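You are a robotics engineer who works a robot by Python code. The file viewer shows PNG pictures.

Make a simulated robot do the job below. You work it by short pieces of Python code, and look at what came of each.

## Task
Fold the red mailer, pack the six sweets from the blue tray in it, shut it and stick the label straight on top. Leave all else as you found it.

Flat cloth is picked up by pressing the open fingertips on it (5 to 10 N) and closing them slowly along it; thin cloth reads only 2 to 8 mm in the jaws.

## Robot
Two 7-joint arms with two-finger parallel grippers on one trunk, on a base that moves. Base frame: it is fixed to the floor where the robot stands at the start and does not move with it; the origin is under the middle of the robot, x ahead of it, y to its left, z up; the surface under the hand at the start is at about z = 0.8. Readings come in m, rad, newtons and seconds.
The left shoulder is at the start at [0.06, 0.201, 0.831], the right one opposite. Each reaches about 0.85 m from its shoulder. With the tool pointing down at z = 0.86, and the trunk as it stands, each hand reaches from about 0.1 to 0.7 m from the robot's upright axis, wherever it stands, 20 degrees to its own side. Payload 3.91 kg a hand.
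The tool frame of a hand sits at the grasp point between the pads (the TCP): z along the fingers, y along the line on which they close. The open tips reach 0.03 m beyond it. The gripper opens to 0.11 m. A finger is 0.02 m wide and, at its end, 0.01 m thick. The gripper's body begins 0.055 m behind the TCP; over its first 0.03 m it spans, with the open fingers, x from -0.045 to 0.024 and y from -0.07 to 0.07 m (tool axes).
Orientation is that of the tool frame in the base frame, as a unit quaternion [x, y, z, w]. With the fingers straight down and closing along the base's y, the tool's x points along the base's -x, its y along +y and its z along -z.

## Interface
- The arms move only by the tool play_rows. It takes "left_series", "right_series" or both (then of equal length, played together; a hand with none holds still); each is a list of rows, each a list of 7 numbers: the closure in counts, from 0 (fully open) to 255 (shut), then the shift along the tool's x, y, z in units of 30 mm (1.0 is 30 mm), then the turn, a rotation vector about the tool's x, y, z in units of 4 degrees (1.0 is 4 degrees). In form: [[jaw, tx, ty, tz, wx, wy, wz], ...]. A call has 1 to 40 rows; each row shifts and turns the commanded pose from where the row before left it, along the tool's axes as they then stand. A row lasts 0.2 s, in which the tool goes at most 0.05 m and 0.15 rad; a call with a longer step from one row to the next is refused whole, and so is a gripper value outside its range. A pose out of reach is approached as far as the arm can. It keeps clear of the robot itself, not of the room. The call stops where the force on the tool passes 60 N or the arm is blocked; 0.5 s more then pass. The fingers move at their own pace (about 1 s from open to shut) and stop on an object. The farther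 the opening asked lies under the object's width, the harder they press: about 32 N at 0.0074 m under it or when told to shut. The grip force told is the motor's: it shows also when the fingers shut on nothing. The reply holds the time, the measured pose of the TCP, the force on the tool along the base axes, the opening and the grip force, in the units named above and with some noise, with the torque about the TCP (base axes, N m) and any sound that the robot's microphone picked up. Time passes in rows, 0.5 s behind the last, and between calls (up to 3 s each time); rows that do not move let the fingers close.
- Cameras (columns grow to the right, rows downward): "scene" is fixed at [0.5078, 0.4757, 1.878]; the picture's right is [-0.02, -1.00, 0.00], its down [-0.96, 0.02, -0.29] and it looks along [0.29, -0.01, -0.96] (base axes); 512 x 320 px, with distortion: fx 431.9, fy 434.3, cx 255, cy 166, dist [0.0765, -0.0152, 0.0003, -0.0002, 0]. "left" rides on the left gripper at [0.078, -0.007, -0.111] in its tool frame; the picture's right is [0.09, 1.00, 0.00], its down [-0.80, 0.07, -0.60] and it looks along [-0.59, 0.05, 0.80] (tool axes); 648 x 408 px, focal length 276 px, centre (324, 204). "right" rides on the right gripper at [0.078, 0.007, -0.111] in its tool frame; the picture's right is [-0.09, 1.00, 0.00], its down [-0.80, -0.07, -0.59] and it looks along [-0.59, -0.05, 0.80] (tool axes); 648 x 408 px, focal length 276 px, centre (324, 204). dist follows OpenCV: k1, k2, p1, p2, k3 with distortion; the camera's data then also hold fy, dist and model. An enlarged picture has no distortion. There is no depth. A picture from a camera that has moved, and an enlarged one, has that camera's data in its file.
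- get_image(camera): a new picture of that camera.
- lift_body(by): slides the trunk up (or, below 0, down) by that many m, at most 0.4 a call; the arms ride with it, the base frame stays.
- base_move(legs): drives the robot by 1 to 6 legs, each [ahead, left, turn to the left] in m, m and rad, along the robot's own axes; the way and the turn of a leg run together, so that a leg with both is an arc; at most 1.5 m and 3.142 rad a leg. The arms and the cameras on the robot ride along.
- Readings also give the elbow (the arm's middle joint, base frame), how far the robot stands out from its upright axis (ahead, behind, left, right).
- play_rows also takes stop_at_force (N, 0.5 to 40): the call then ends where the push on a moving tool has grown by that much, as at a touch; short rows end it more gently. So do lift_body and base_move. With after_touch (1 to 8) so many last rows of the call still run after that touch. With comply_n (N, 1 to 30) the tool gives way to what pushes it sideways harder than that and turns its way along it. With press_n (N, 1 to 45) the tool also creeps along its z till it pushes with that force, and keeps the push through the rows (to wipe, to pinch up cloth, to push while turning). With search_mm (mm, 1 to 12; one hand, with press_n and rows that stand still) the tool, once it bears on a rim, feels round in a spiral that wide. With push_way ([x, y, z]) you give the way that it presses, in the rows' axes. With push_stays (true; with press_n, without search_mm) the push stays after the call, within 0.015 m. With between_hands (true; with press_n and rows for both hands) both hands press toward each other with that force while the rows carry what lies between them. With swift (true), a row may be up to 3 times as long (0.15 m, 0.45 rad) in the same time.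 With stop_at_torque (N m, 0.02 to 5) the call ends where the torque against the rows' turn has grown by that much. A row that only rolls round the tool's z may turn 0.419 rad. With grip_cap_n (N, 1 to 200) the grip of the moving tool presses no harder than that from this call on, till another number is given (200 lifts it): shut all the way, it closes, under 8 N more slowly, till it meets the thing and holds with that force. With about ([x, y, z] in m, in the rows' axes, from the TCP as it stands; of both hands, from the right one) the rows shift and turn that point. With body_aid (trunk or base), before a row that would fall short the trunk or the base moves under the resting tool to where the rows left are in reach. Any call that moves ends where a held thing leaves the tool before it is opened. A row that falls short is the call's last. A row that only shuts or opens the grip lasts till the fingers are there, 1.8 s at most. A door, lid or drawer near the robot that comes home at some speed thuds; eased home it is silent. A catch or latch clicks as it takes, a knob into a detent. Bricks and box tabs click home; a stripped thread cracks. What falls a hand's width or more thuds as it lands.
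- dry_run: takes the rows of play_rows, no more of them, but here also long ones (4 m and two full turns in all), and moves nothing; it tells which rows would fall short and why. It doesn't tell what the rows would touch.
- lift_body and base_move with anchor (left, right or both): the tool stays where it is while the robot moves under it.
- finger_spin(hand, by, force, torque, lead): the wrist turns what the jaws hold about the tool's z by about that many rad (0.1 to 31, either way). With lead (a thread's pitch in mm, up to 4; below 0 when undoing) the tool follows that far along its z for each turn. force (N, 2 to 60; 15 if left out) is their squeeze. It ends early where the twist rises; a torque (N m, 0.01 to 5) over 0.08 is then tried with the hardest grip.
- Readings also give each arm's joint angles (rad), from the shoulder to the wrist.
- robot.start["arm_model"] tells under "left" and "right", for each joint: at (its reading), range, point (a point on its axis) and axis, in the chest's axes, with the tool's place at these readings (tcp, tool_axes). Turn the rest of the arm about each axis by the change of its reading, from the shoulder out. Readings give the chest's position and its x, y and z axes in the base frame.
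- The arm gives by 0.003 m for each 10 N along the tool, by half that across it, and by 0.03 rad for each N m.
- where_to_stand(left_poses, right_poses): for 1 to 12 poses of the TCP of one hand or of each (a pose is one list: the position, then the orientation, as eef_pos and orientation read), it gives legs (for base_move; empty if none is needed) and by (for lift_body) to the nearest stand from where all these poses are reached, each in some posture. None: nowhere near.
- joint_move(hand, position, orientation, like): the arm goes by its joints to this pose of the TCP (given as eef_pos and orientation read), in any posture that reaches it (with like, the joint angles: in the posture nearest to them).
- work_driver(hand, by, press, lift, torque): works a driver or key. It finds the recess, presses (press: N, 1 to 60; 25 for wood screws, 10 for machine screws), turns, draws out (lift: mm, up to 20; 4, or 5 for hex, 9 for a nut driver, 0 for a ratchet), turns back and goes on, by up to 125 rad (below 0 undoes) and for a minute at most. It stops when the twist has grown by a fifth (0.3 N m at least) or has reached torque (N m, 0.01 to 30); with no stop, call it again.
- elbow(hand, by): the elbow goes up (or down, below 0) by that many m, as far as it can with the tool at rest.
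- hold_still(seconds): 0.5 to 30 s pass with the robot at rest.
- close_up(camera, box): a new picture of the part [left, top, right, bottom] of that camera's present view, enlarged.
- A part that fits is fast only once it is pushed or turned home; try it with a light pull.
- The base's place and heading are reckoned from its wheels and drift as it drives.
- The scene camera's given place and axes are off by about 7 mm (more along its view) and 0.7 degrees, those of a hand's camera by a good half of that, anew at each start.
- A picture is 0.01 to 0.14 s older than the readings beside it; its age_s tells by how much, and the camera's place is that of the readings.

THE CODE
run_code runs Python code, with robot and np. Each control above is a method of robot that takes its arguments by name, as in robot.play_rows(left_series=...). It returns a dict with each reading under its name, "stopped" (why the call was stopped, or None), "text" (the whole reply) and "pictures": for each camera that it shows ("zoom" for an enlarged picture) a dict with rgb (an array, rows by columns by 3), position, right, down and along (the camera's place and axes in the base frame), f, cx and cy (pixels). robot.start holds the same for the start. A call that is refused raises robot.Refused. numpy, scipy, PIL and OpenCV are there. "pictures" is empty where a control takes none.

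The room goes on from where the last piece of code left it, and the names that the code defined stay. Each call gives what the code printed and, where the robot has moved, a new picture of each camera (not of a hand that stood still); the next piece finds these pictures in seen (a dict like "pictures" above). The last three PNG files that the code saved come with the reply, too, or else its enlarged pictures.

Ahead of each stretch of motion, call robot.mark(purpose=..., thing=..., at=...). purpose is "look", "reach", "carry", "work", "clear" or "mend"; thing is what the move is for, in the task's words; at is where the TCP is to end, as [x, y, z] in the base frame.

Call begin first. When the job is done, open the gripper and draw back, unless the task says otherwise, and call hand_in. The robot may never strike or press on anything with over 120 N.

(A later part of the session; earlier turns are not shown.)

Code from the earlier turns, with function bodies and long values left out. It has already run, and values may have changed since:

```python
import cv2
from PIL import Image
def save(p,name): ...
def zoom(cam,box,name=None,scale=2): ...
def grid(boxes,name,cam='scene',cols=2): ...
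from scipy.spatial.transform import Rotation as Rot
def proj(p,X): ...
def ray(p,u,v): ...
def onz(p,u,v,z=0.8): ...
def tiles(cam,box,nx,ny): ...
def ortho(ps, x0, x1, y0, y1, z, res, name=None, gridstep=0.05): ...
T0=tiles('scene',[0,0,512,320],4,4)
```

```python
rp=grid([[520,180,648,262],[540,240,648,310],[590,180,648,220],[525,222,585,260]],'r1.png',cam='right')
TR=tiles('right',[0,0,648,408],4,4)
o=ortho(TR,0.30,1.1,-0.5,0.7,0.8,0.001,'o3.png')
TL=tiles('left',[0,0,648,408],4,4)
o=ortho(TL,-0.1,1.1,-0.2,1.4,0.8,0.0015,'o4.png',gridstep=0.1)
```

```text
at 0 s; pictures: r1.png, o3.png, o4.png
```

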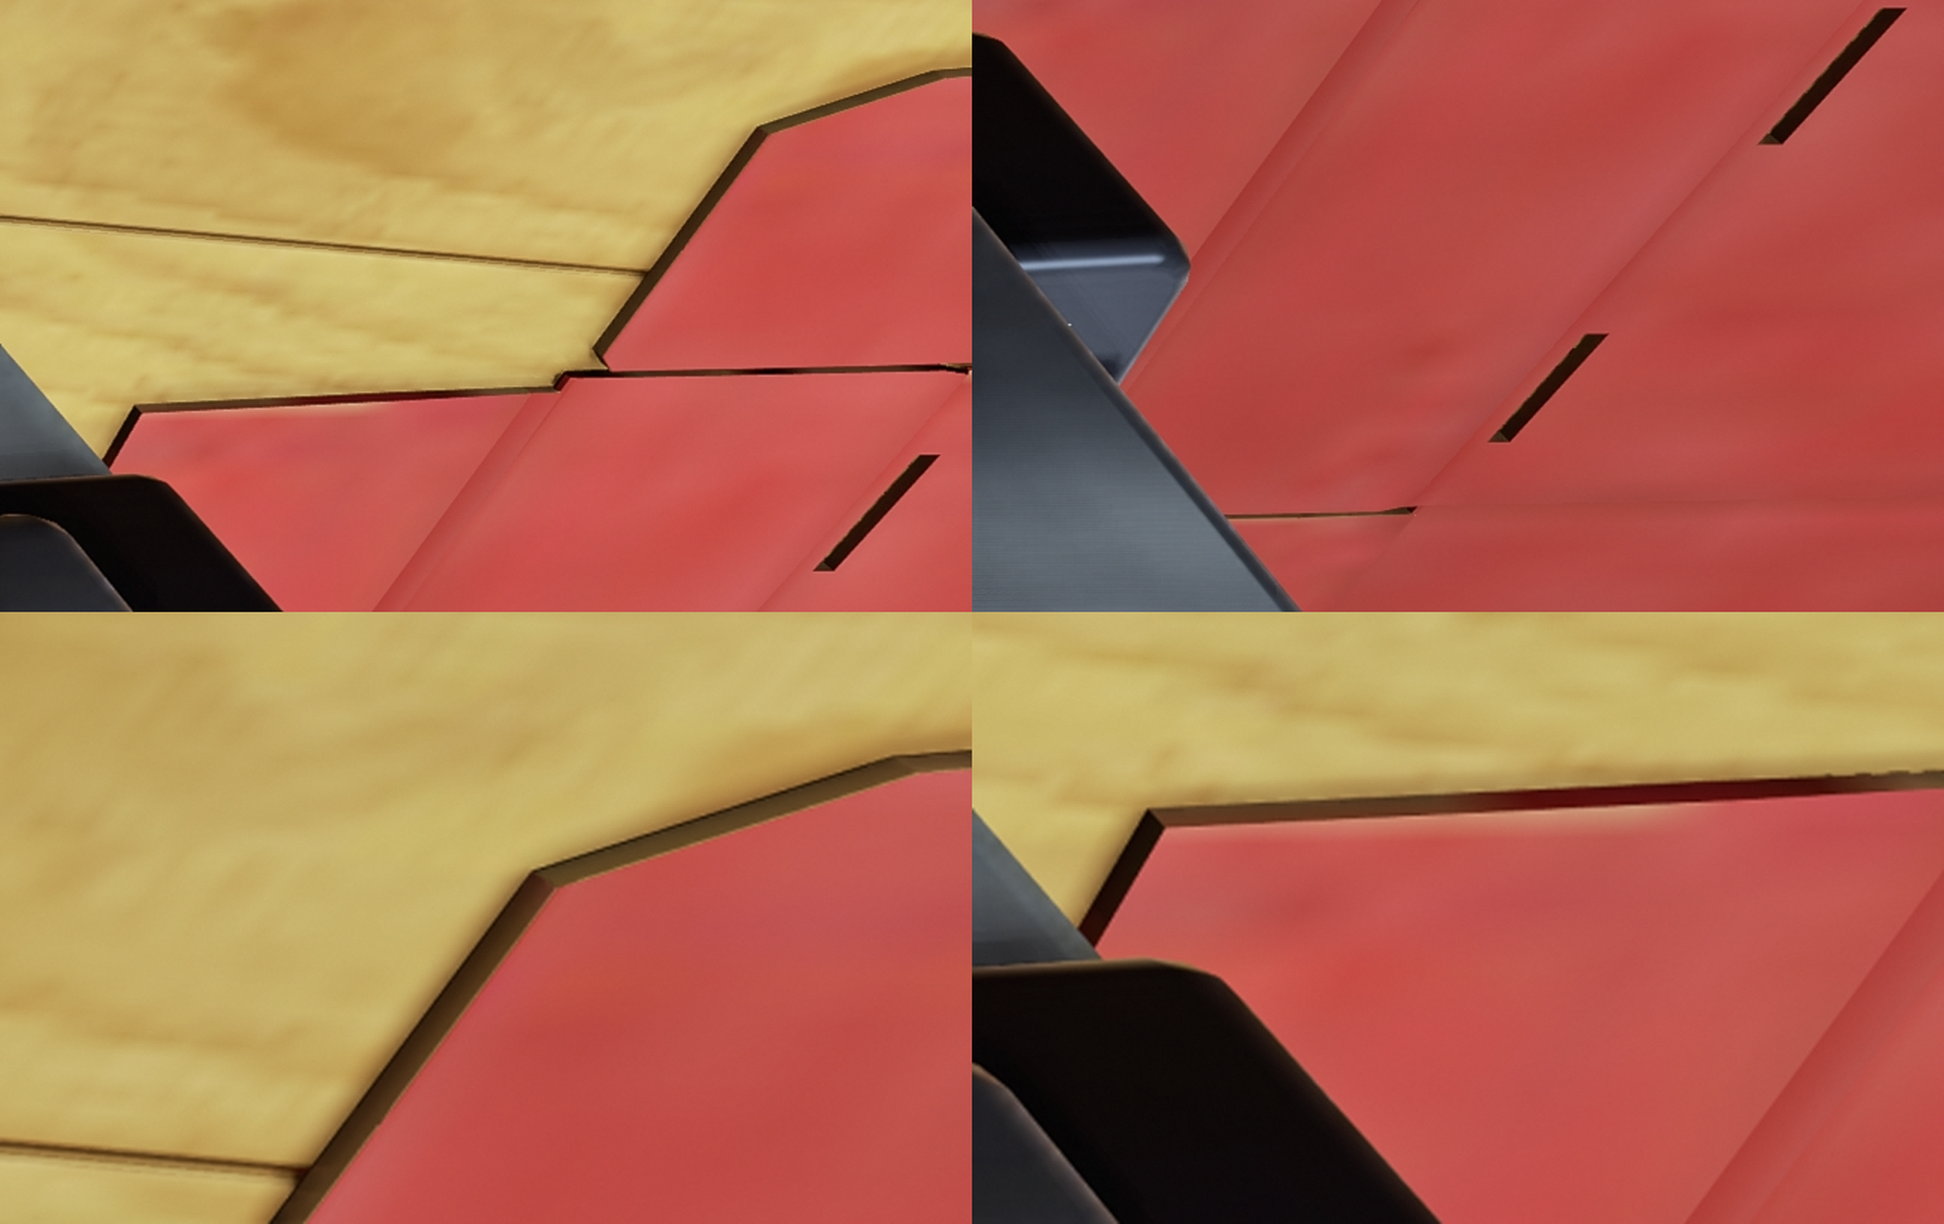

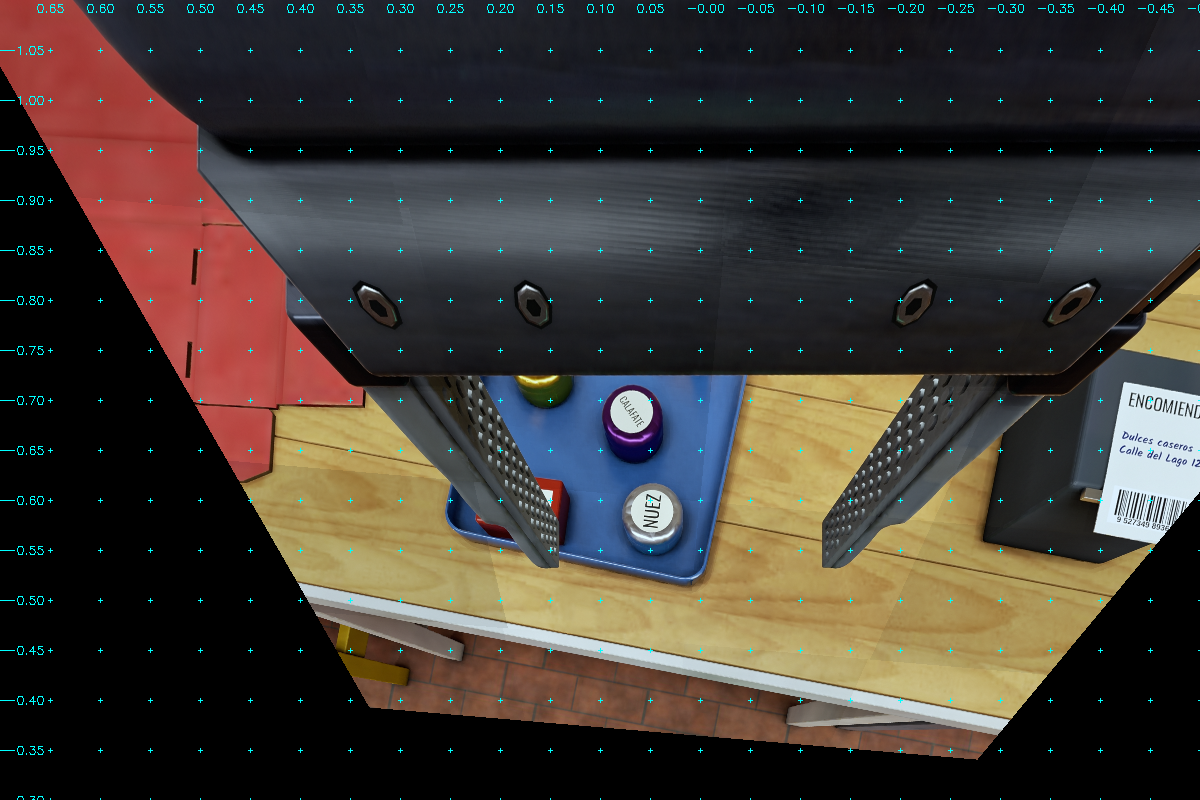

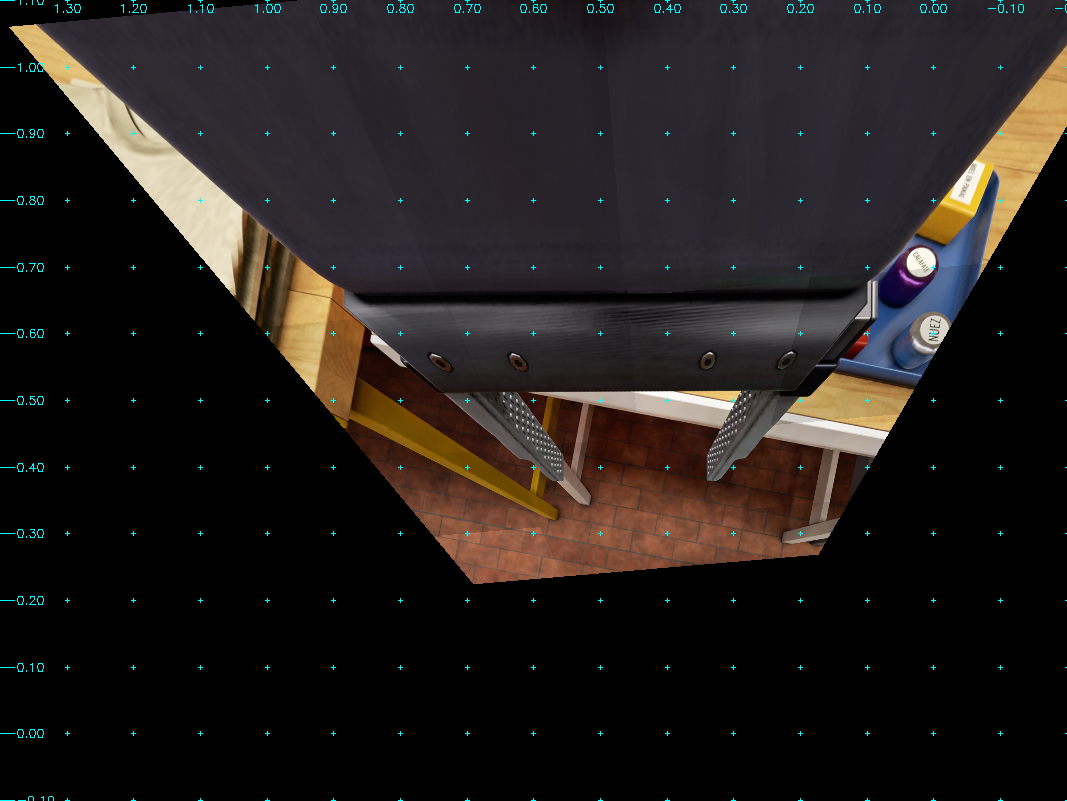

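```python
S=robot.start; PL=S['pictures']['left']; PR=S['pictures']['right']; PS=S['pictures']['scene']
print('yellow foot',onz(PL,455,115,0),'white foot',onz(PL,403,128,0),'white foot2',onz(PL,75,42,0))
print('right cam white foot',onz(PR,530,75,0),onz(PR,205,35,0), 'yellow',onz(PR,592,42,0))
grid([[410,140,480,184],[175,160,245,204],[400,140,560,270],[90,150,250,280]],'f.png',cam='right')
def Rz(a): return Rot.from_euler('z',a,degrees=True).as_matrix()
def Rx(a): return Rot.from_euler('x',a,degrees=True).as_matrix()
def Ry(a): return Rot.from_euler('y',a,degrees=True).as_matrix()
RD=np.diag([-1.,1,-1])
def q(R): return [float(v) for v in Rot.from_matrix(R).as_quat()]
lp_=[[0.92,0.84,0.82]+q(Rx(-45)@RD),[0.79,0.72,0.833]+q(RD),[0.76,0.9,0.83]+q(Rx(-30)@RD)]
rp_=[[0.67,0.55,0.83]+q(Rz(90)@RD),[0.9,0.45,0.87]+q(RD),[0.76,0.37,0.83]+q(RD)]
print(robot.where_to_stand(left_poses=lp_,right_poses=rp_)['text'])
```

```text
yellow foot [0.56330433 0.97274949 0.        ] white foot [0.63248534 0.78348015 0.        ] white foot2 [ 0.43285775 -0.39932251  0.        ]
right cam white foot [0.65689576 0.78144712 0.        ] [ 0.42660147 -0.39366457  0.        ] yellow [0.56426876 0.96159041 0.        ]
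legs: [[0.45, 0.45, 0.0]]
by: 0.0
at 0 s; pictures: scene, f.png
```

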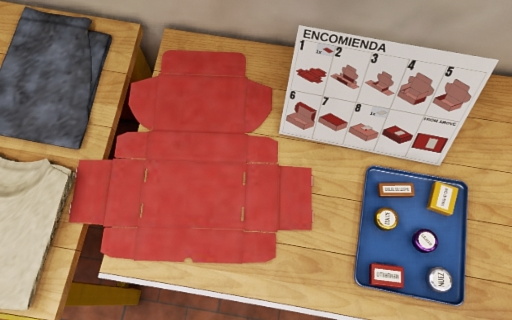

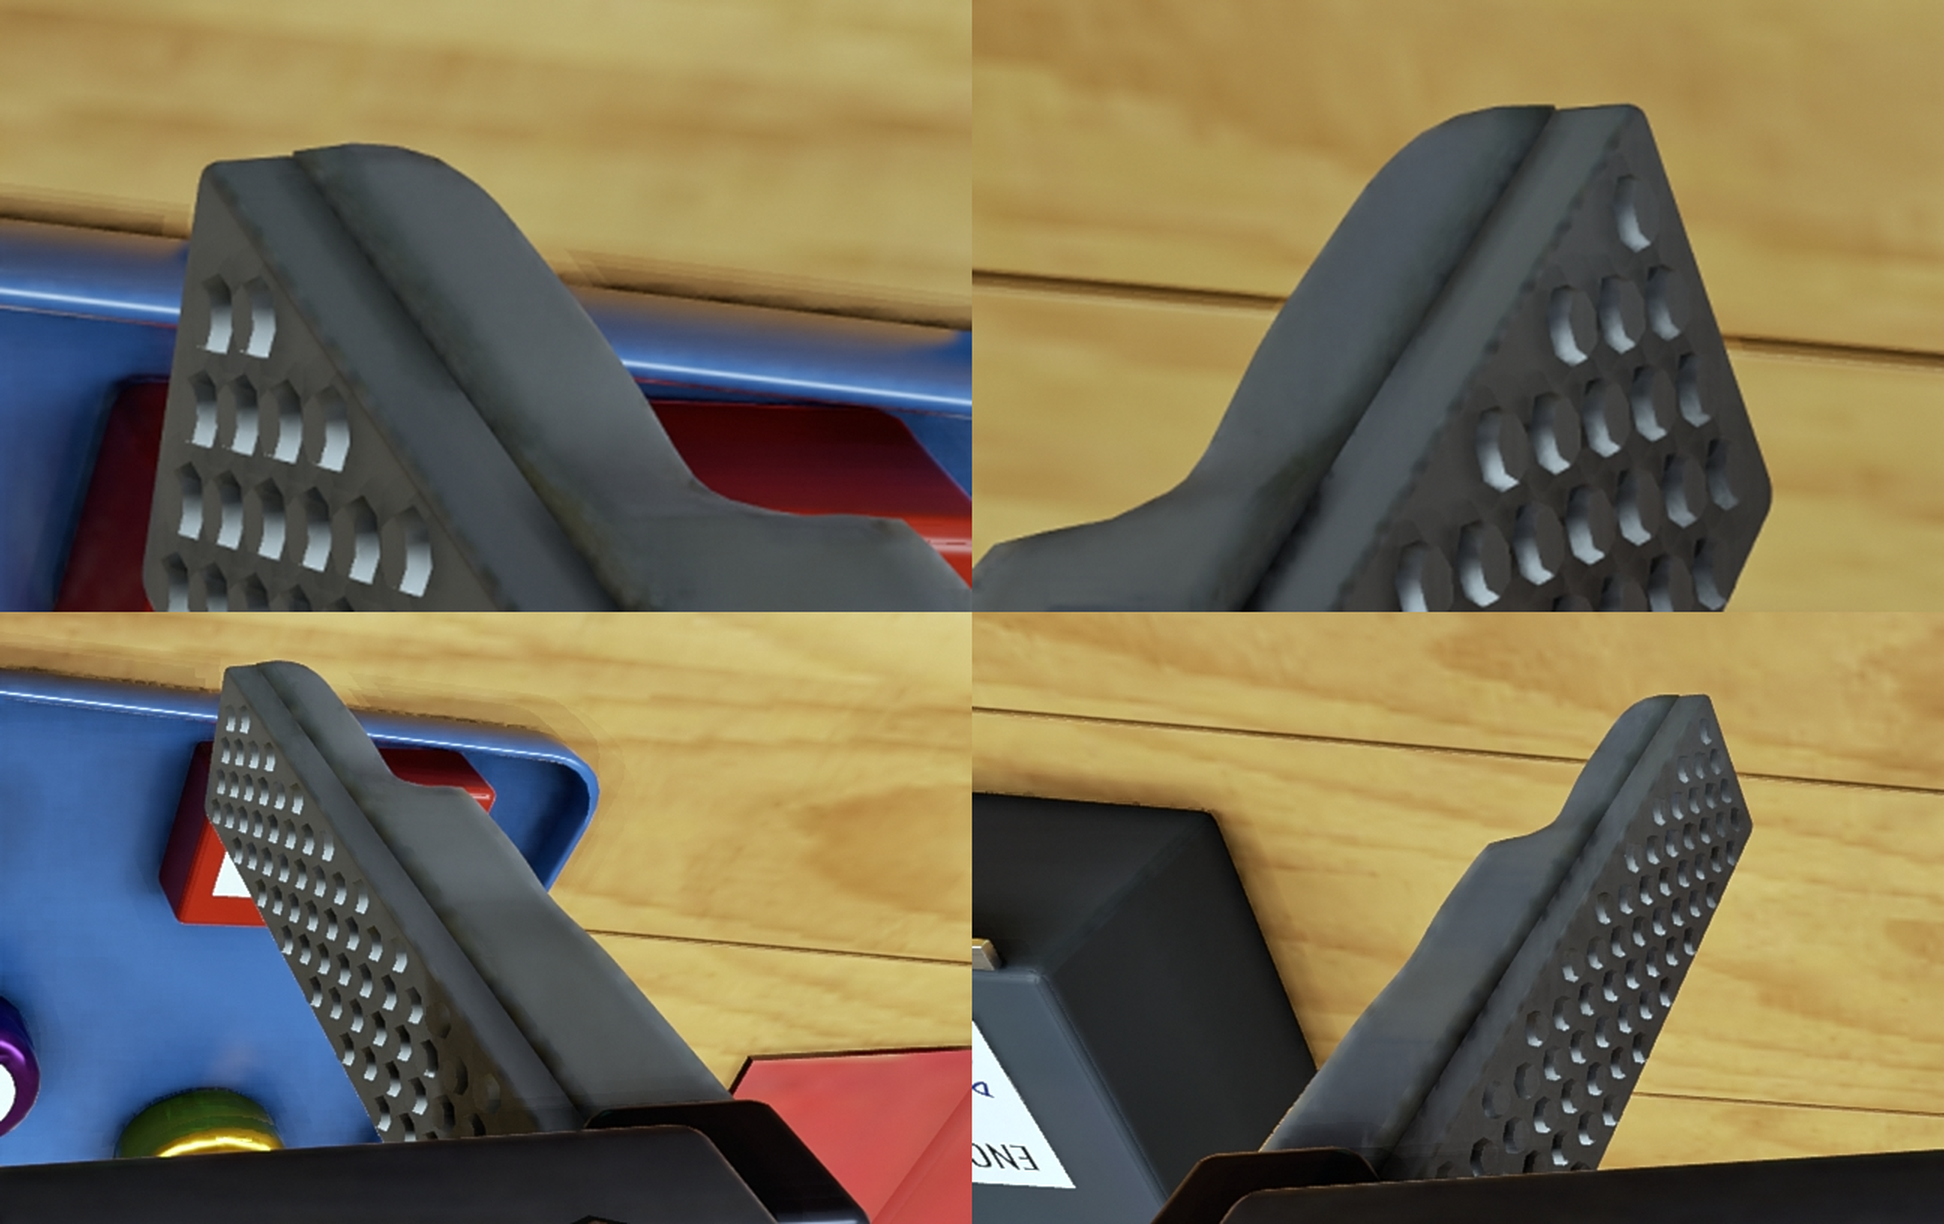

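```python
LAST={'r':robot.start}
def pose(h,r=None):
    r=r or LAST['r']; return np.array(r[h+'_eef_pos'],float),Rot.from_quat(r[h+'_orientation']).as_matrix()
def show(r,keys=('eef_pos','orientation','contact_force','wrist_torque','finger_gap','grip_force')):
    LAST['r']=r
    print('t',r['t'],'stopped:',r['stopped'])
    for h in('left','right'):
        print(' ',h,' '.join('%s=%s'%(k,np.round(r[h+'_'+k],4).tolist()) for k in keys if h+'_'+k in r))
    known=('t:','left_','right_','trunk travel','robot x','stands out','chest ')
    for l in r['text'].split('\n'):
        if l.strip() and (not l.startswith(known) or 'mean' in l): print('  |',l)
    return r
robot.mark(purpose='reach',thing='red mailer',at=[0.65,0.99,1.11])
r=show(robot.lift_body(by=0.15))
d=Rz(1.6)@np.array([0.31,0.57,0])
r=show(robot.base_move(legs=[[float(d[0]),float(d[1]),-0.053]]))
print(r['text'])
```

```text
t 2.4 stopped: None
  left eef_pos=[0.323, 0.441, 1.1141] orientation=[0.0, 1.0, 0.0, -0.001] contact_force=[0.5, 0.2, 0.1] wrist_torque=[0.01, 0.02, 0.04] finger_gap=0.11 grip_force=0.0
  right eef_pos=[0.4464, 0.0175, 1.1614] orientation=[0.001, 1.0, -0.001, 0.0] contact_force=[0.2, 0.2, -0.5] wrist_torque=[0.03, 0.0, -0.02] finger_gap=0.1101 grip_force=0.1
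t 6.0 stopped: None
  left eef_pos=[0.6606, 0.9839, 1.1135] orientation=[0.029, 1.0, 0.0, -0.001] contact_force=[0.1, -0.2, -0.7] wrist_torque=[0.01, -0.03, -0.01] finger_gap=0.11 grip_force=0.1
  right eef_pos=[0.7568, 0.5556, 1.1613] orientation=[0.03, 1.0, -0.001, 0.0] contact_force=[-0.3, -0.2, -0.2] wrist_torque=[0.01, -0.01, 0.01] finger_gap=0.1101 grip_force=0.0
t: 6.0
left_eef_pos: [0.6606, 0.9839, 1.1135]
left_orientation: [0.029, 1.0, 0.0, -0.001]
left_contact_force: [0.1, -0.2, -0.7]
left_wrist_torque: [0.01, -0.03, -0.01]
left_finger_gap: 0.11
left_grip_force: 0.1
left_joint angles: [0.332, -0.068, -0.047, 1.435, -0.328, 1.637, -0.424]
left_elbow: [0.3663, 0.8735, 1.2989]
right_eef_pos: [0.7568, 0.5556, 1.1613]
right_orientation: [0.03, 1.0, -0.001, 0.0]
right_contact_force: [-0.3, -0.2, -0.2]
right_wrist_torque: [0.01, -0.01, 0.01]
right_finger_gap: 0.1101
right_grip_force: 0.0
right_joint angles: [-0.817, 0.635, -0.202, 0.89, -0.164, 1.834, 0.614]
right_elbow: [0.5031, 0.399, 1.2854]
trunk travel left (down, up): [-0.424, 0.166]
robot x, y, heading: [0.3119, 0.5622, -0.064]
stands out: [0.497, 0.287, 0.509, 0.298]
chest position: [0.3141, 0.5652, 0.9796]
chest axes: [[0.9983, -0.0587, -0.0011], [0.0587, 0.9983, -0.0007], [0.0012, 0.0006, 1.0]]
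at 6 s; pictures: scene, right, left
```

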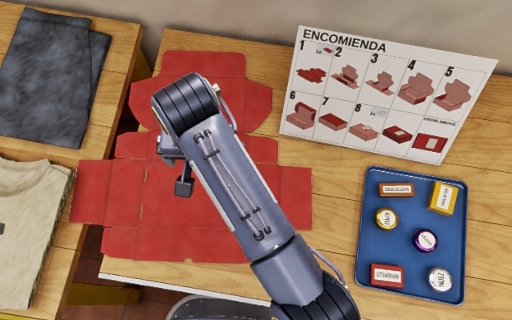

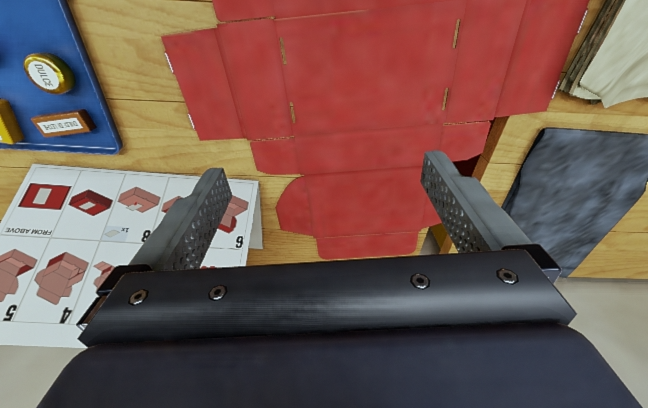

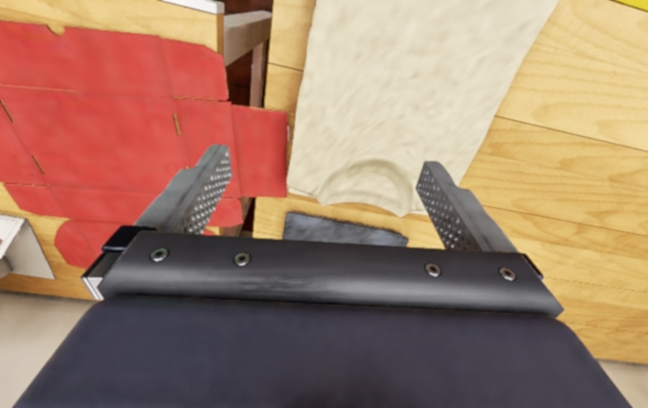

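```python
TR1=tiles('right',[0,0,648,408],4,4)
TL1=tiles('left',[0,0,648,408],4,4)
o=ortho(TR1,0.54,1.22,0.28,0.98,0.8,0.0005,'o3.png')
o=ortho(TL1,0.54,1.22,0.28,0.98,0.8,0.0005,'o4.png')
g=grid([[120,50,240,210],[140,120,230,200]],'g.png')
```

```text
at 6 s; pictures: o3.png, o4.png, g.png
```

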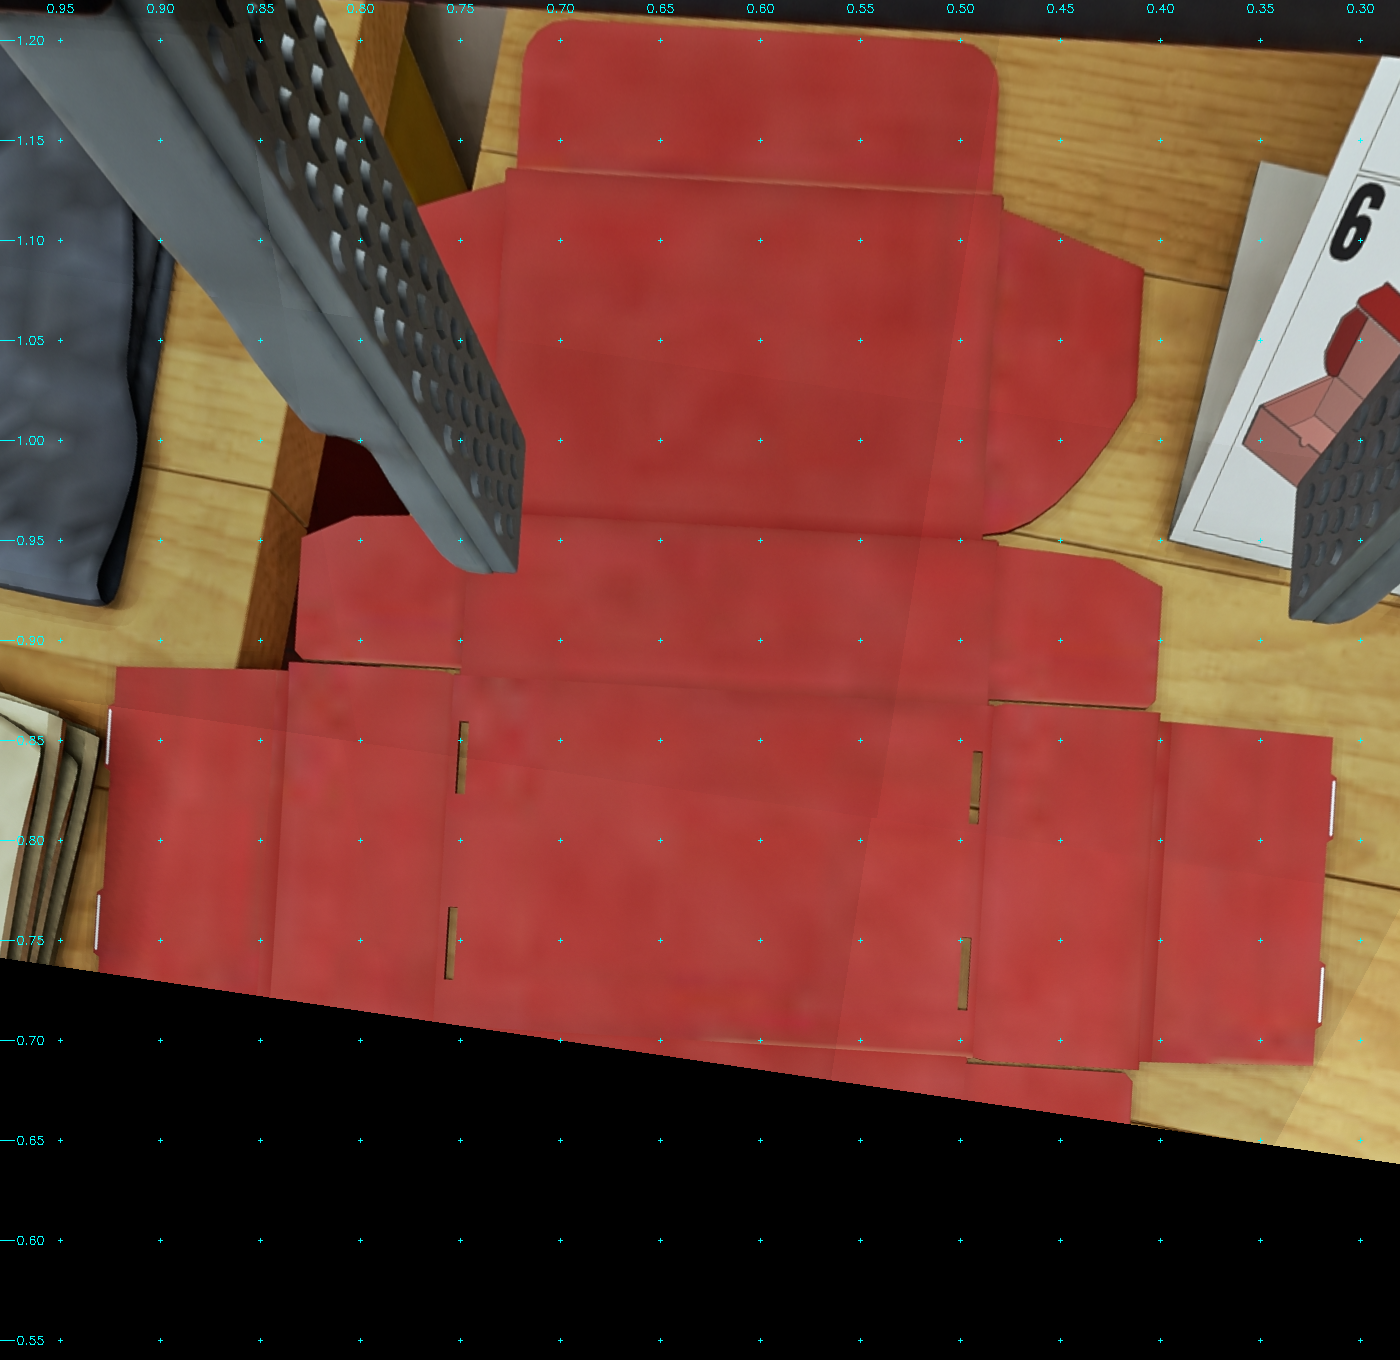

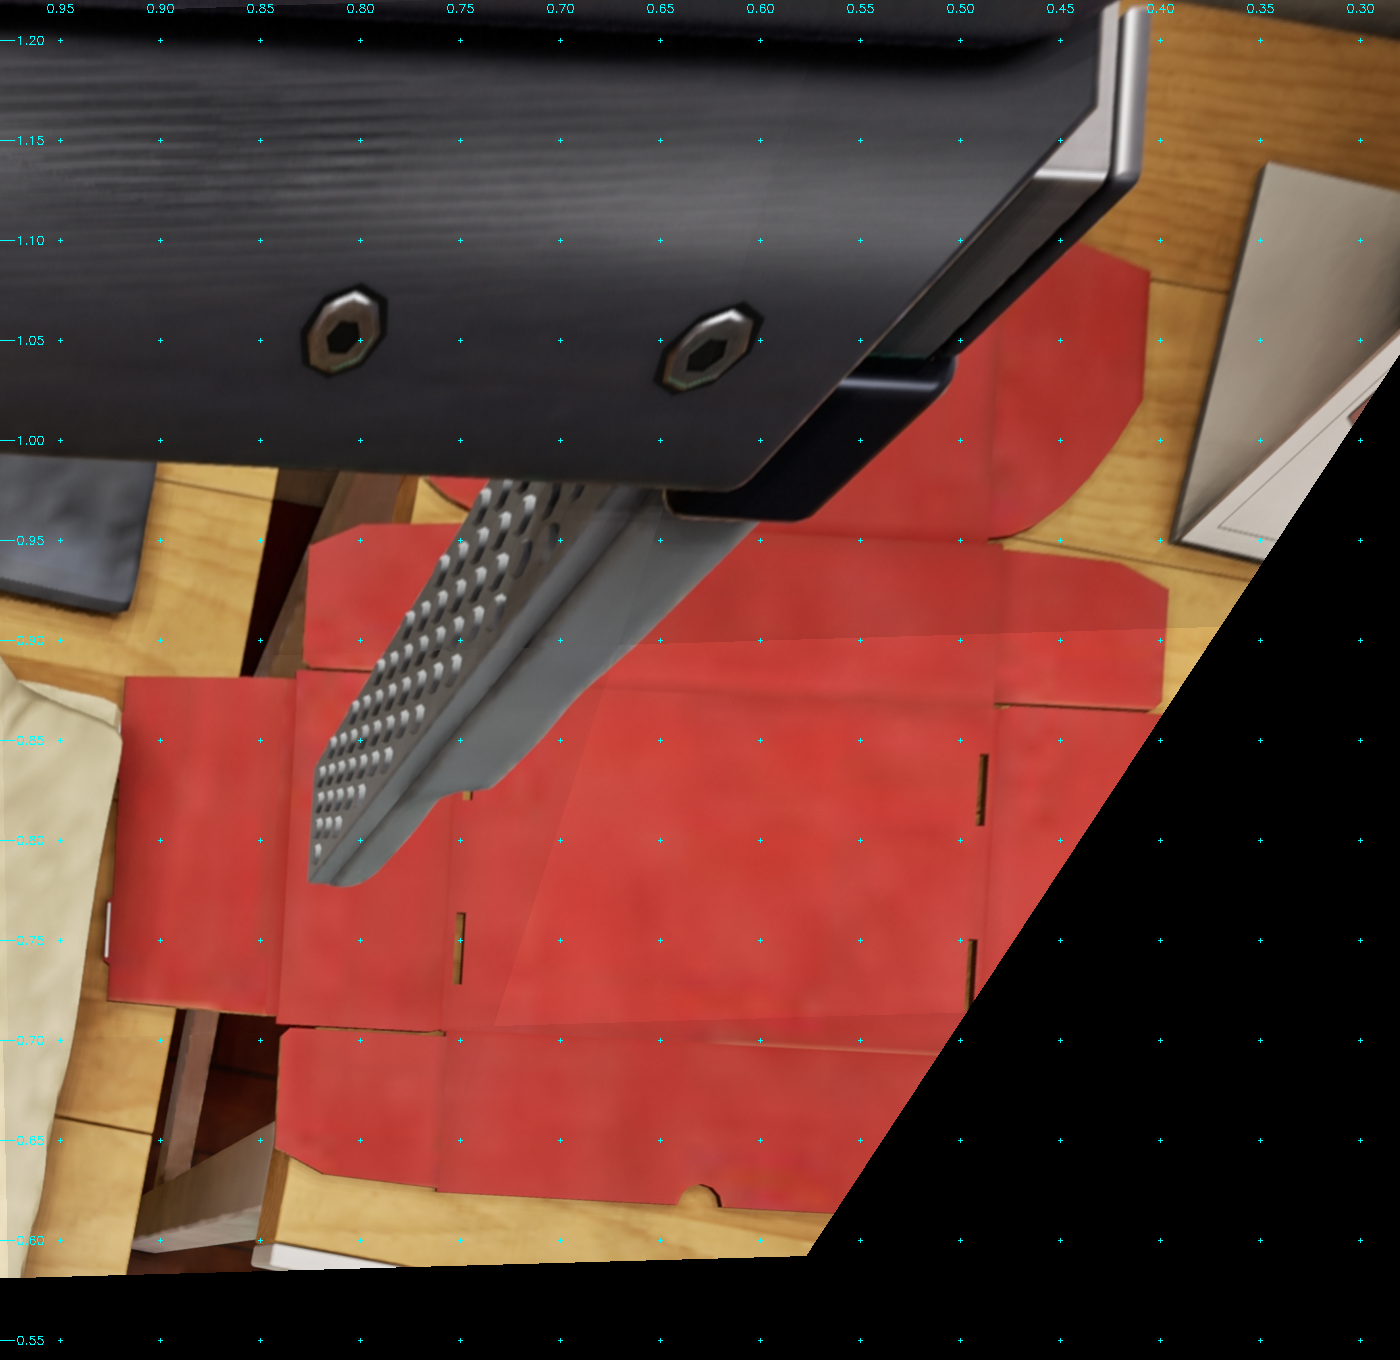

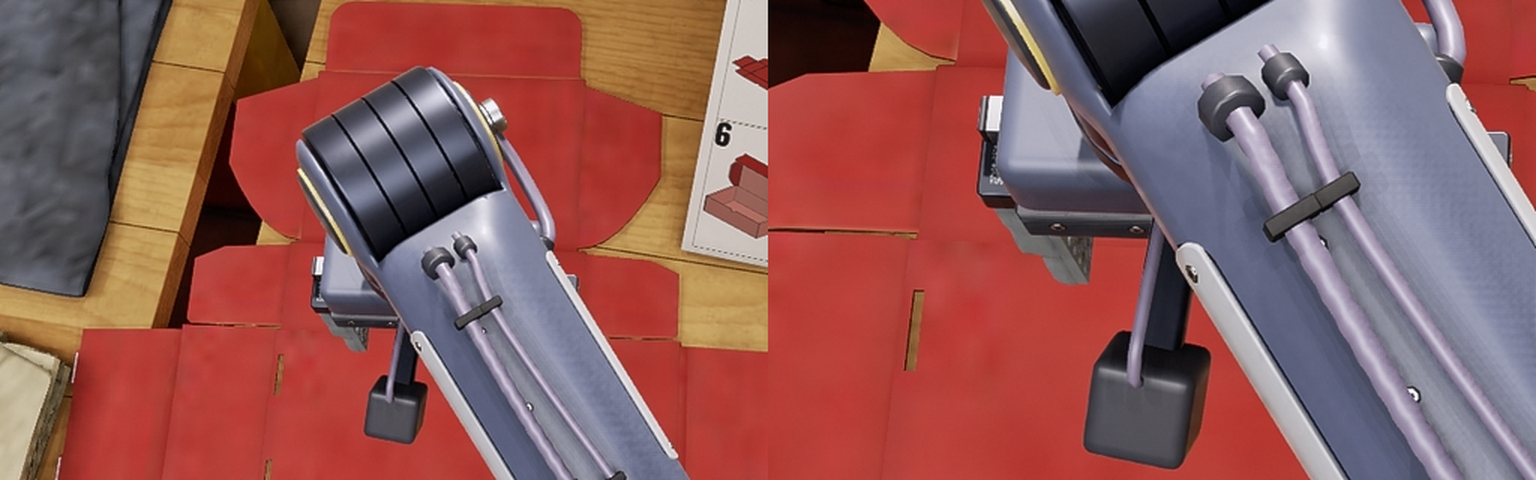

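```python
from scipy.optimize import least_squares
# views: dict(cam, pose of tool (for hand cams), nominal camera), observations as unit rays in nominal camera coordinates
def camR(p): 
    M=np.stack([p['right'],p['down'],p['along']],1); u,s,vt=np.linalg.svd(M); return u@vt
VIEWS=[]
def addview(cam,p,obs,x1,y1,res,z=0.8):
    R=camR(p); o={}
    for k,(c,rw) in obs.items():
        X=np.array([x1-rw*res,y1-c*res,z]); d=R.T@(X-p['position']); o[k]=d[:2]/d[2]
    VIEWS.append(dict(cam=cam,R=R,t=np.array(p['position']),obs=o))
addview('scene',T0[0],dict(sLB=(457,757),sLF=(445.5,941),sRB=(965.5,786),sRF=(955,970),RinB=(1316,737),RinF=(1298,1061),LinB=(113,667),LinF=(94,991),eBR=(1148,589),eBL=(298,539),eFL=(261,1138),eFR=(1114,1188),lidL=(500,175),lidR=(991,204),flR=(1130,277),fwL=(424,1184),fwR=(949,1214)),1.2,0.98,0.0005)
addview('right',TR1[0],dict(sLB=(462,757.5),sLF=(451,943),sRB=(976,787.5),sRF=(964.5,973.5),RinB=(1333,737),RinF=(1313,1065),LinB=(117,667),eBR=(1162,587),eBL=(303,537),lidL=(506,168),lidR=(1003,196),flR=(1144,269)),1.22,0.98,0.0005)
addview('left',TL1[0],dict(sLF=(459.5,948),sRB=(982,790),LinB=(125,677),LinF=(107,1001),eBR=(1168,589),eBL=(310,546),eFL=(275,1149),flR=(1150,272),fwL=(436,1191)),1.22,0.98,0.0005)
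CORR={c:np.zeros(6) for c in('scene','left','right')}
def bundle(zt=0.8025,zs=0.004):
    names=sorted({k for v in VIEWS for k in v['obs']}); cams=['scene','left','right']
    P0={}
    for v in VIEWS:
        for k,uv in v['obs'].items():
            d=v['R']@np.r_[uv,1]; P0[k]=(v['t']+d*(zt-v['t'][2])/d[2])[:2]
    def res(x):
        out=[]; P=x[19:].reshape(-1,2); z=x[18]
        for v in VIEWS:
            c=x[6*cams.index(v['cam']):][:6]; R=v['R']@Rot.from_rotvec(c[3:]).as_matrix(); t=v['t']+v['R']@c[:3]
            for k,uv in v['obs'].items():
                d=R.T@(np.r_[P[names.index(k)],z]-t); out+=list((d[:2]/d[2]-uv)*d[2]/0.0005)
        out+=list(x[:6]/np.array([.006,.006,.012,.01,.01,.01]))+list(x[6:12]/np.array([.002]*3+[.005]*3))+list(x[12:18]/np.array([.002]*3+[.005]*3))+[(z-zt)/zs]
        return np.array(out)
    x0=np.r_[np.zeros(18),zt,np.array([P0[k] for k in names]).ravel()]
    s=least_squares(res,x0,x_scale=0.001); x=s.x
    for i,c in enumerate(cams): CORR[c]=x[6*i:6*i+6]; print(c,np.round(CORR[c][:3]*1000,1),np.round(np.degrees(CORR[c][3:]),2))
    print('z',x[18],'rms',np.sqrt(np.mean(s.fun**2)))
    return {k:x[19:].reshape(-1,2)[i] for i,k in enumerate(names)},x[18]
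LM,ztop=bundle()
def fix(p,cam):
    p=dict(p); R=camR(p); c=CORR[cam]; p['position']=p['position']+R@c[:3]; R=R@Rot.from_rotvec(c[3:]).as_matrix()
    p['right'],p['down'],p['along']=R.T; return p
C=np.mean([LM[k] for k in('sLB','sLF','sRB','sRF')],0); v=LM['LinB']+LM['LinF']-LM['RinB']-LM['RinF']; HEAD=np.degrees(np.arctan2(-v[0],v[1]))
print(C,HEAD)
for k in LM: print(k,np.round(Rz(-HEAD)[:2,:2]@(LM[k]-C),4))
def toB(p,C,H):
    p=dict(p); M=Rz(-H); p['position']=M@(p['position']-np.r_[C,0])
    for k in('right','down','along'): p[k]=M@p[k]
    return p
o=ortho([toB(fix(p,'scene'),C,HEAD) for p in T0],-0.25,0.45,-0.35,0.35,ztop,0.0005,'o2.png',gridstep=0.025)
```

```text
scene [-3.2 -9.3  0.2] [ 0.36  0.35 -0.15]
left [ 0.1  1.9 -1.4] [0.07 0.17 0.22]
right [-0.7 -2.7  1. ] [ 0.07  0.15 -0.08]
z 0.8018942676937844 rms 0.44451233406899165
[0.7840527  0.62317029] -3.1843426946192857
LinB [0.0809 0.3011]
LinF [-0.0814  0.3012]
RinB [ 0.0811 -0.3021]
RinF [-0.0816 -0.3019]
eBL [0.1505 0.2126]
eBR [ 0.1504 -0.2135]
eFL [-0.1505  0.2135]
eFR [-0.1507 -0.2132]
flR [ 0.3068 -0.1956]
fwL [-0.1678  0.1318]
fwR [-0.1684 -0.1314]
lidL [0.3389 0.1227]
lidR [ 0.3391 -0.1238]
sLB [0.0461 0.1274]
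sLF [-0.0461  0.1275]
sRB [ 0.0462 -0.1275]
sRF [-0.0462 -0.1274]
at 6 s; pictures: o2.png
```

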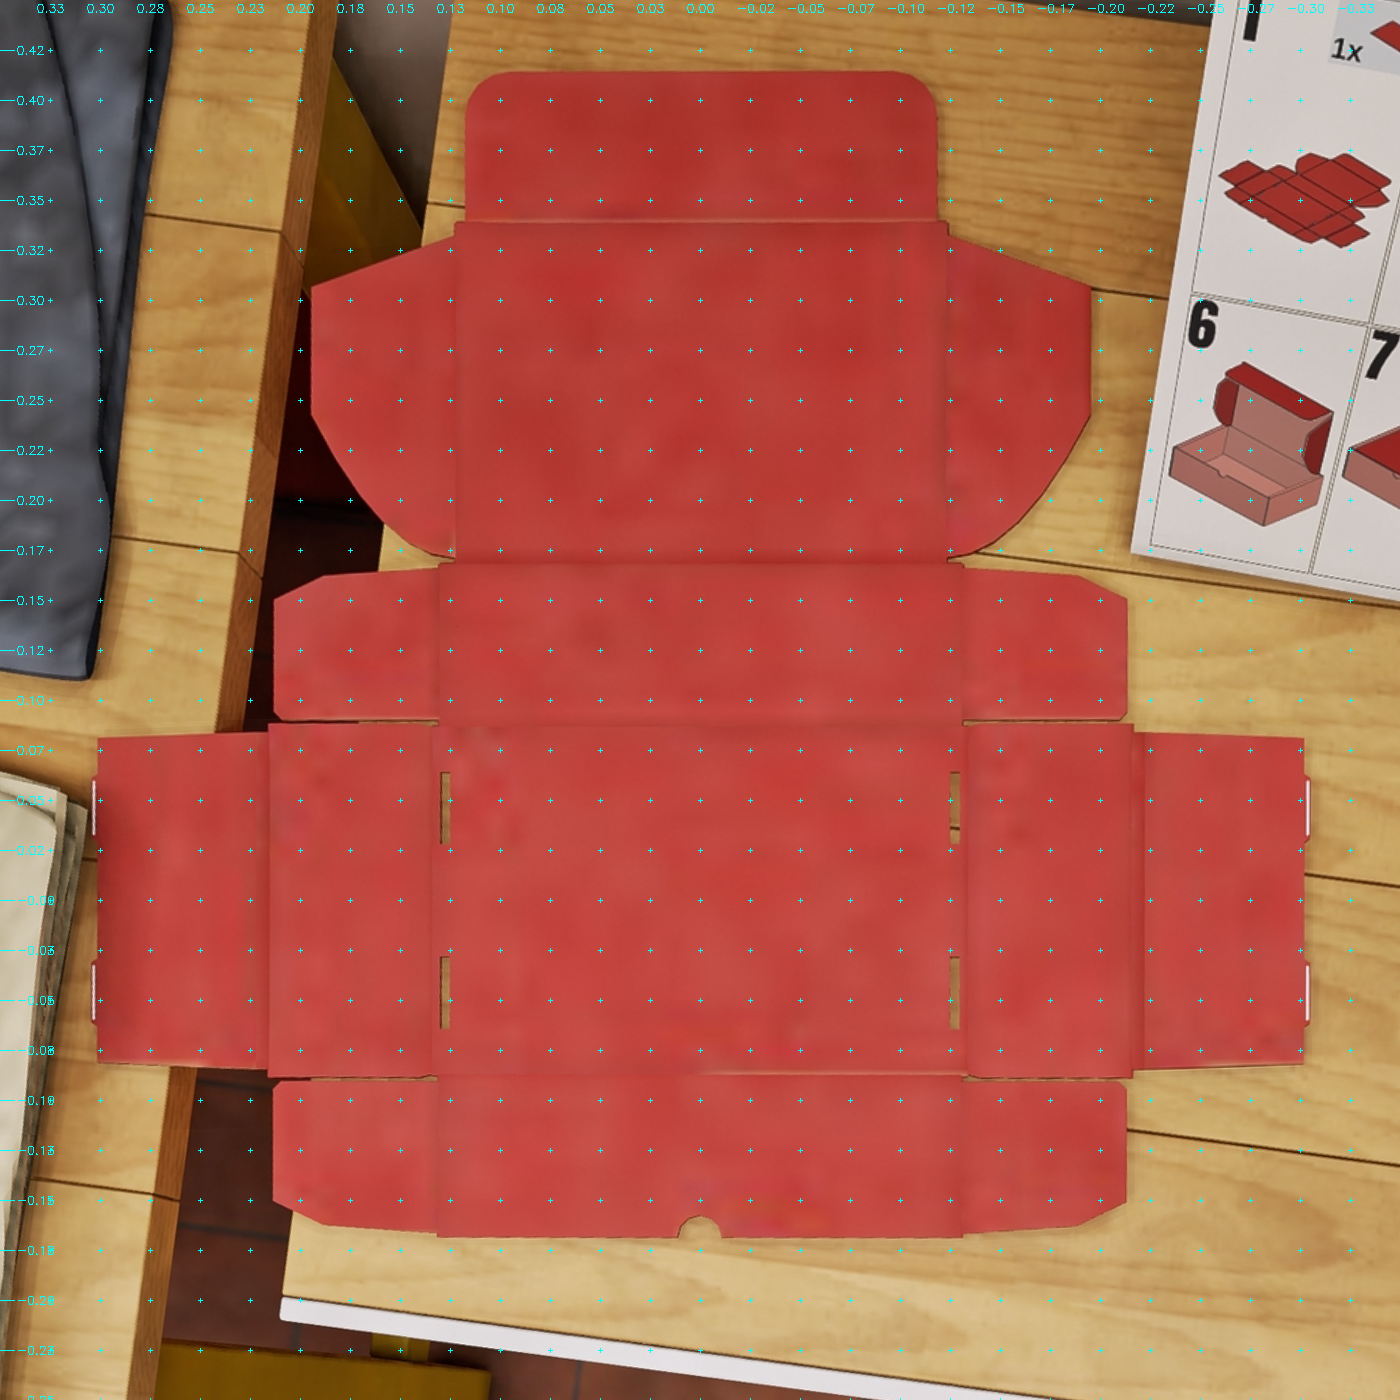

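```python
from scipy.spatial.transform import Slerp
BOX=dict(C=np.array(C),H=HEAD,ZT=0.7995)
def Bp(X,Y,Z): return Rz(BOX['H'])@np.array([X,Y,0.])+np.r_[BOX['C'],BOX['ZT']+Z]
def BR(R): return Rz(BOX['H'])@R
def inB(p): return Rz(-BOX['H'])@(np.asarray(p)-np.r_[BOX['C'],BOX['ZT']])
def gap2jaw(g): return float(np.clip(255*(1-g/0.11),0,255))
CMD={h:[*pose(h),0.] for h in('left','right')}
def sync(h):
    p,R=pose(h); CMD[h][0]=p; CMD[h][1]=R
def W(pt,R,gap,loc=(0,0,0.03)):
    # waypoint in box frame: tool point loc is to be at pt
    Rw=BR(R); return (Bp(*pt)-Rw@np.array(loc,float),Rw,gap2jaw(gap))
def segtimes(h,wps,v,w):
    pts=[tuple(CMD[h])]+list(wps); ts=[0]
    for a,b in zip(pts[:-1],pts[1:]):
        vv=b[3] if len(b)>3 else v
        ts.append(ts[-1]+max(np.linalg.norm(b[0]-a[0])/vv,Rot.from_matrix(a[1].T@b[1]).magnitude()/w,1e-3))
    return pts,np.array(ts)
def sample(pts,ts,n,ease=True,smooth=0):
    u=np.linspace(0,1,n+1)
    if ease and n>=5:
        sp=np.minimum(1,np.minimum(np.arange(n)+1,n-np.arange(n))/2.0); u=np.r_[0,np.cumsum(sp)]/sp.sum()
    t=np.clip(u*ts[-1],0,ts[-1])
    P=np.stack([np.interp(t,ts,[p[0][i] for p in pts]) for i in range(3)],1)
    for _ in range(smooth): P[1:-1]=0.25*P[:-2]+0.5*P[1:-1]+0.25*P[2:]
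    Rs=Slerp(ts,Rot.from_matrix([p[1] for p in pts]))(t).as_matrix()
    J=np.interp(t,ts,[p[2] for p in pts])
    return [(P[i],Rs[i],J[i]) for i in range(1,n+1)]
def torows(h,seq):
    p,R=CMD[h][:2]; rows=[]
    for pn,Rn,j in seq:
        rows.append([float(round(j))]+[float(x) for x in R.T@(pn-p)/0.03]+[float(x) for x in np.degrees(Rot.from_matrix(R.T@Rn).as_rotvec())/4])
        p,R=pn,Rn
    return rows
def plan(left=None,right=None,v=0.18,w=0.62,n=None,ease=True,smooth=0,hold=0):
    S={h:segtimes(h,x,v,w) for h,x in(('left',left),('right',right)) if x is not None}
    if n is None:
        n=max(1,int(np.ceil(max(s[1][-1] for s in S.values())/0.2)))
        if ease and n>=4: n+=1
    out={h:sample(*s,n,ease,smooth) for h,s in S.items()}
    for h in out: out[h]+= [out[h][-1]]*hold
    return out
def dry(seqs):
    r=robot.dry_run(**{h+'_series':torows(h,s) for h,s in seqs.items()}); print('dry(%d rows):'%len(list(seqs.values())[0]),r['text'])
def tipB(h,loc=(0,0,0.03)):
    p,R=pose(h); return np.round(inB(p+R@np.array(loc)),4)
def run(seqs,**kw):
    n=len(list(seqs.values())[0]); r=None
    for i in range(0,n,40):
        part={h:s[i:i+40] for h,s in seqs.items()}
        r=robot.play_rows(**{h+'_series':torows(h,s) for h,s in part.items()},**kw); LAST['r']=r
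        for h,s in part.items():
            CMD[h]=list(s[-1])
            if r['stopped'] or 'press_n' in kw or 'comply_n' in kw: sync(h)
        if r['stopped']: break
    show(r)
    for h in seqs: print('  ',h,'tipB',tipB(h),'meas-cmd mm',np.round((pose(h)[0]-CMD[h][0])*1000,1),'deg',np.round(np.degrees(Rot.from_matrix(pose(h)[1]@CMD[h][1].T).as_rotvec()),1),'F_B',np.round(Rz(-BOX['H'])@np.array(r[h+'_contact_force']),1),'q',r[h+'_joint angles'])
    return r
def mark(purpose,thing,wp): robot.mark(purpose=purpose,thing=thing,at=[float(x) for x in np.round(wp[0],3)])
RLf=Ry(-3)@Rz(-90)@RD; QA=(0,-0.055,0.03)
wl=[W((-0.175,0.10,0.10),RLf,0.11,QA),W((-0.175,0.09,0.02),RLf,0.11,QA)]
wr=[W((0,-0.065,0.022),RD,0.11)]
sq=plan(left=wl,right=wr,smooth=2); dry(sq)
```

```text
dry(16 rows): every row is in reach
at 6 s; pictures: scene
```

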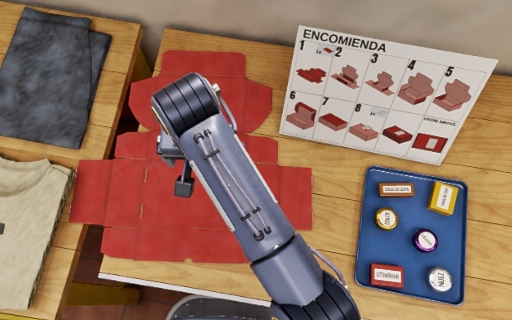

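```python
mark('reach','red mailer',wl[-1])
r=run(sq)
TL2=tiles('left',[0,0,648,270],3,2); TR2=tiles('right',[0,0,648,270],3,2)
def OB(ps,cam,x0,x1,y0,y1,Z,res,name,gs=0.025): return ortho([toB(fix(p,cam),BOX['C'],BOX['H']) for p in ps],x0,x1,y0,y1,BOX['ZT']+Z,res,name,gridstep=gs)
o=OB(TL2,'left',-0.25,0.1,-0.15,0.22,0.0025,0.0004,'o1.png')
o=OB(TR2,'right',-0.15,0.12,-0.3,0.16,0.0025,0.0004,'o2.png')
```

```text
t 10.1 stopped: None
  left eef_pos=[0.668, 0.7204, 0.8536] orientation=[0.725, 0.688, 0.016, 0.019] contact_force=[-0.3, -0.2, -0.7] wrist_torque=[0.02, 0.0, -0.01] finger_gap=0.11 grip_force=0.1
  right eef_pos=[0.7828, 0.5587, 0.851] orientation=[0.03, 1.0, -0.001, 0.0] contact_force=[-0.3, 0.3, -0.2] wrist_torque=[0.03, 0.01, 0.03] finger_gap=0.1101 grip_force=0.0
  | left joints allow a turn about the tool's z of: [2.618, -5.411]
  | right joints allow a turn about the tool's z of: [3.142, -4.189]
   left tipB [-0.1198  0.0905  0.0241] meas-cmd mm [0.4 0.6 1.3] deg [-0.2  0.2  0.2] F_B [-0.3 -0.2 -0.7] q [-0.03, 0.311, 0.18, 2.234, -0.637, 0.726, -0.864]
   right tipB [ 0.0023 -0.0645  0.0215] meas-cmd mm [ 2.4  0.4 -0.5] deg [-0.1  0.  -0.3] F_B [-0.3  0.3 -0.2] q [-0.661, 0.869, -0.208, 1.524, -0.18, 0.942, 0.63]
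at 10 s; pictures: scene, right, left, o1.png, o2.png
```

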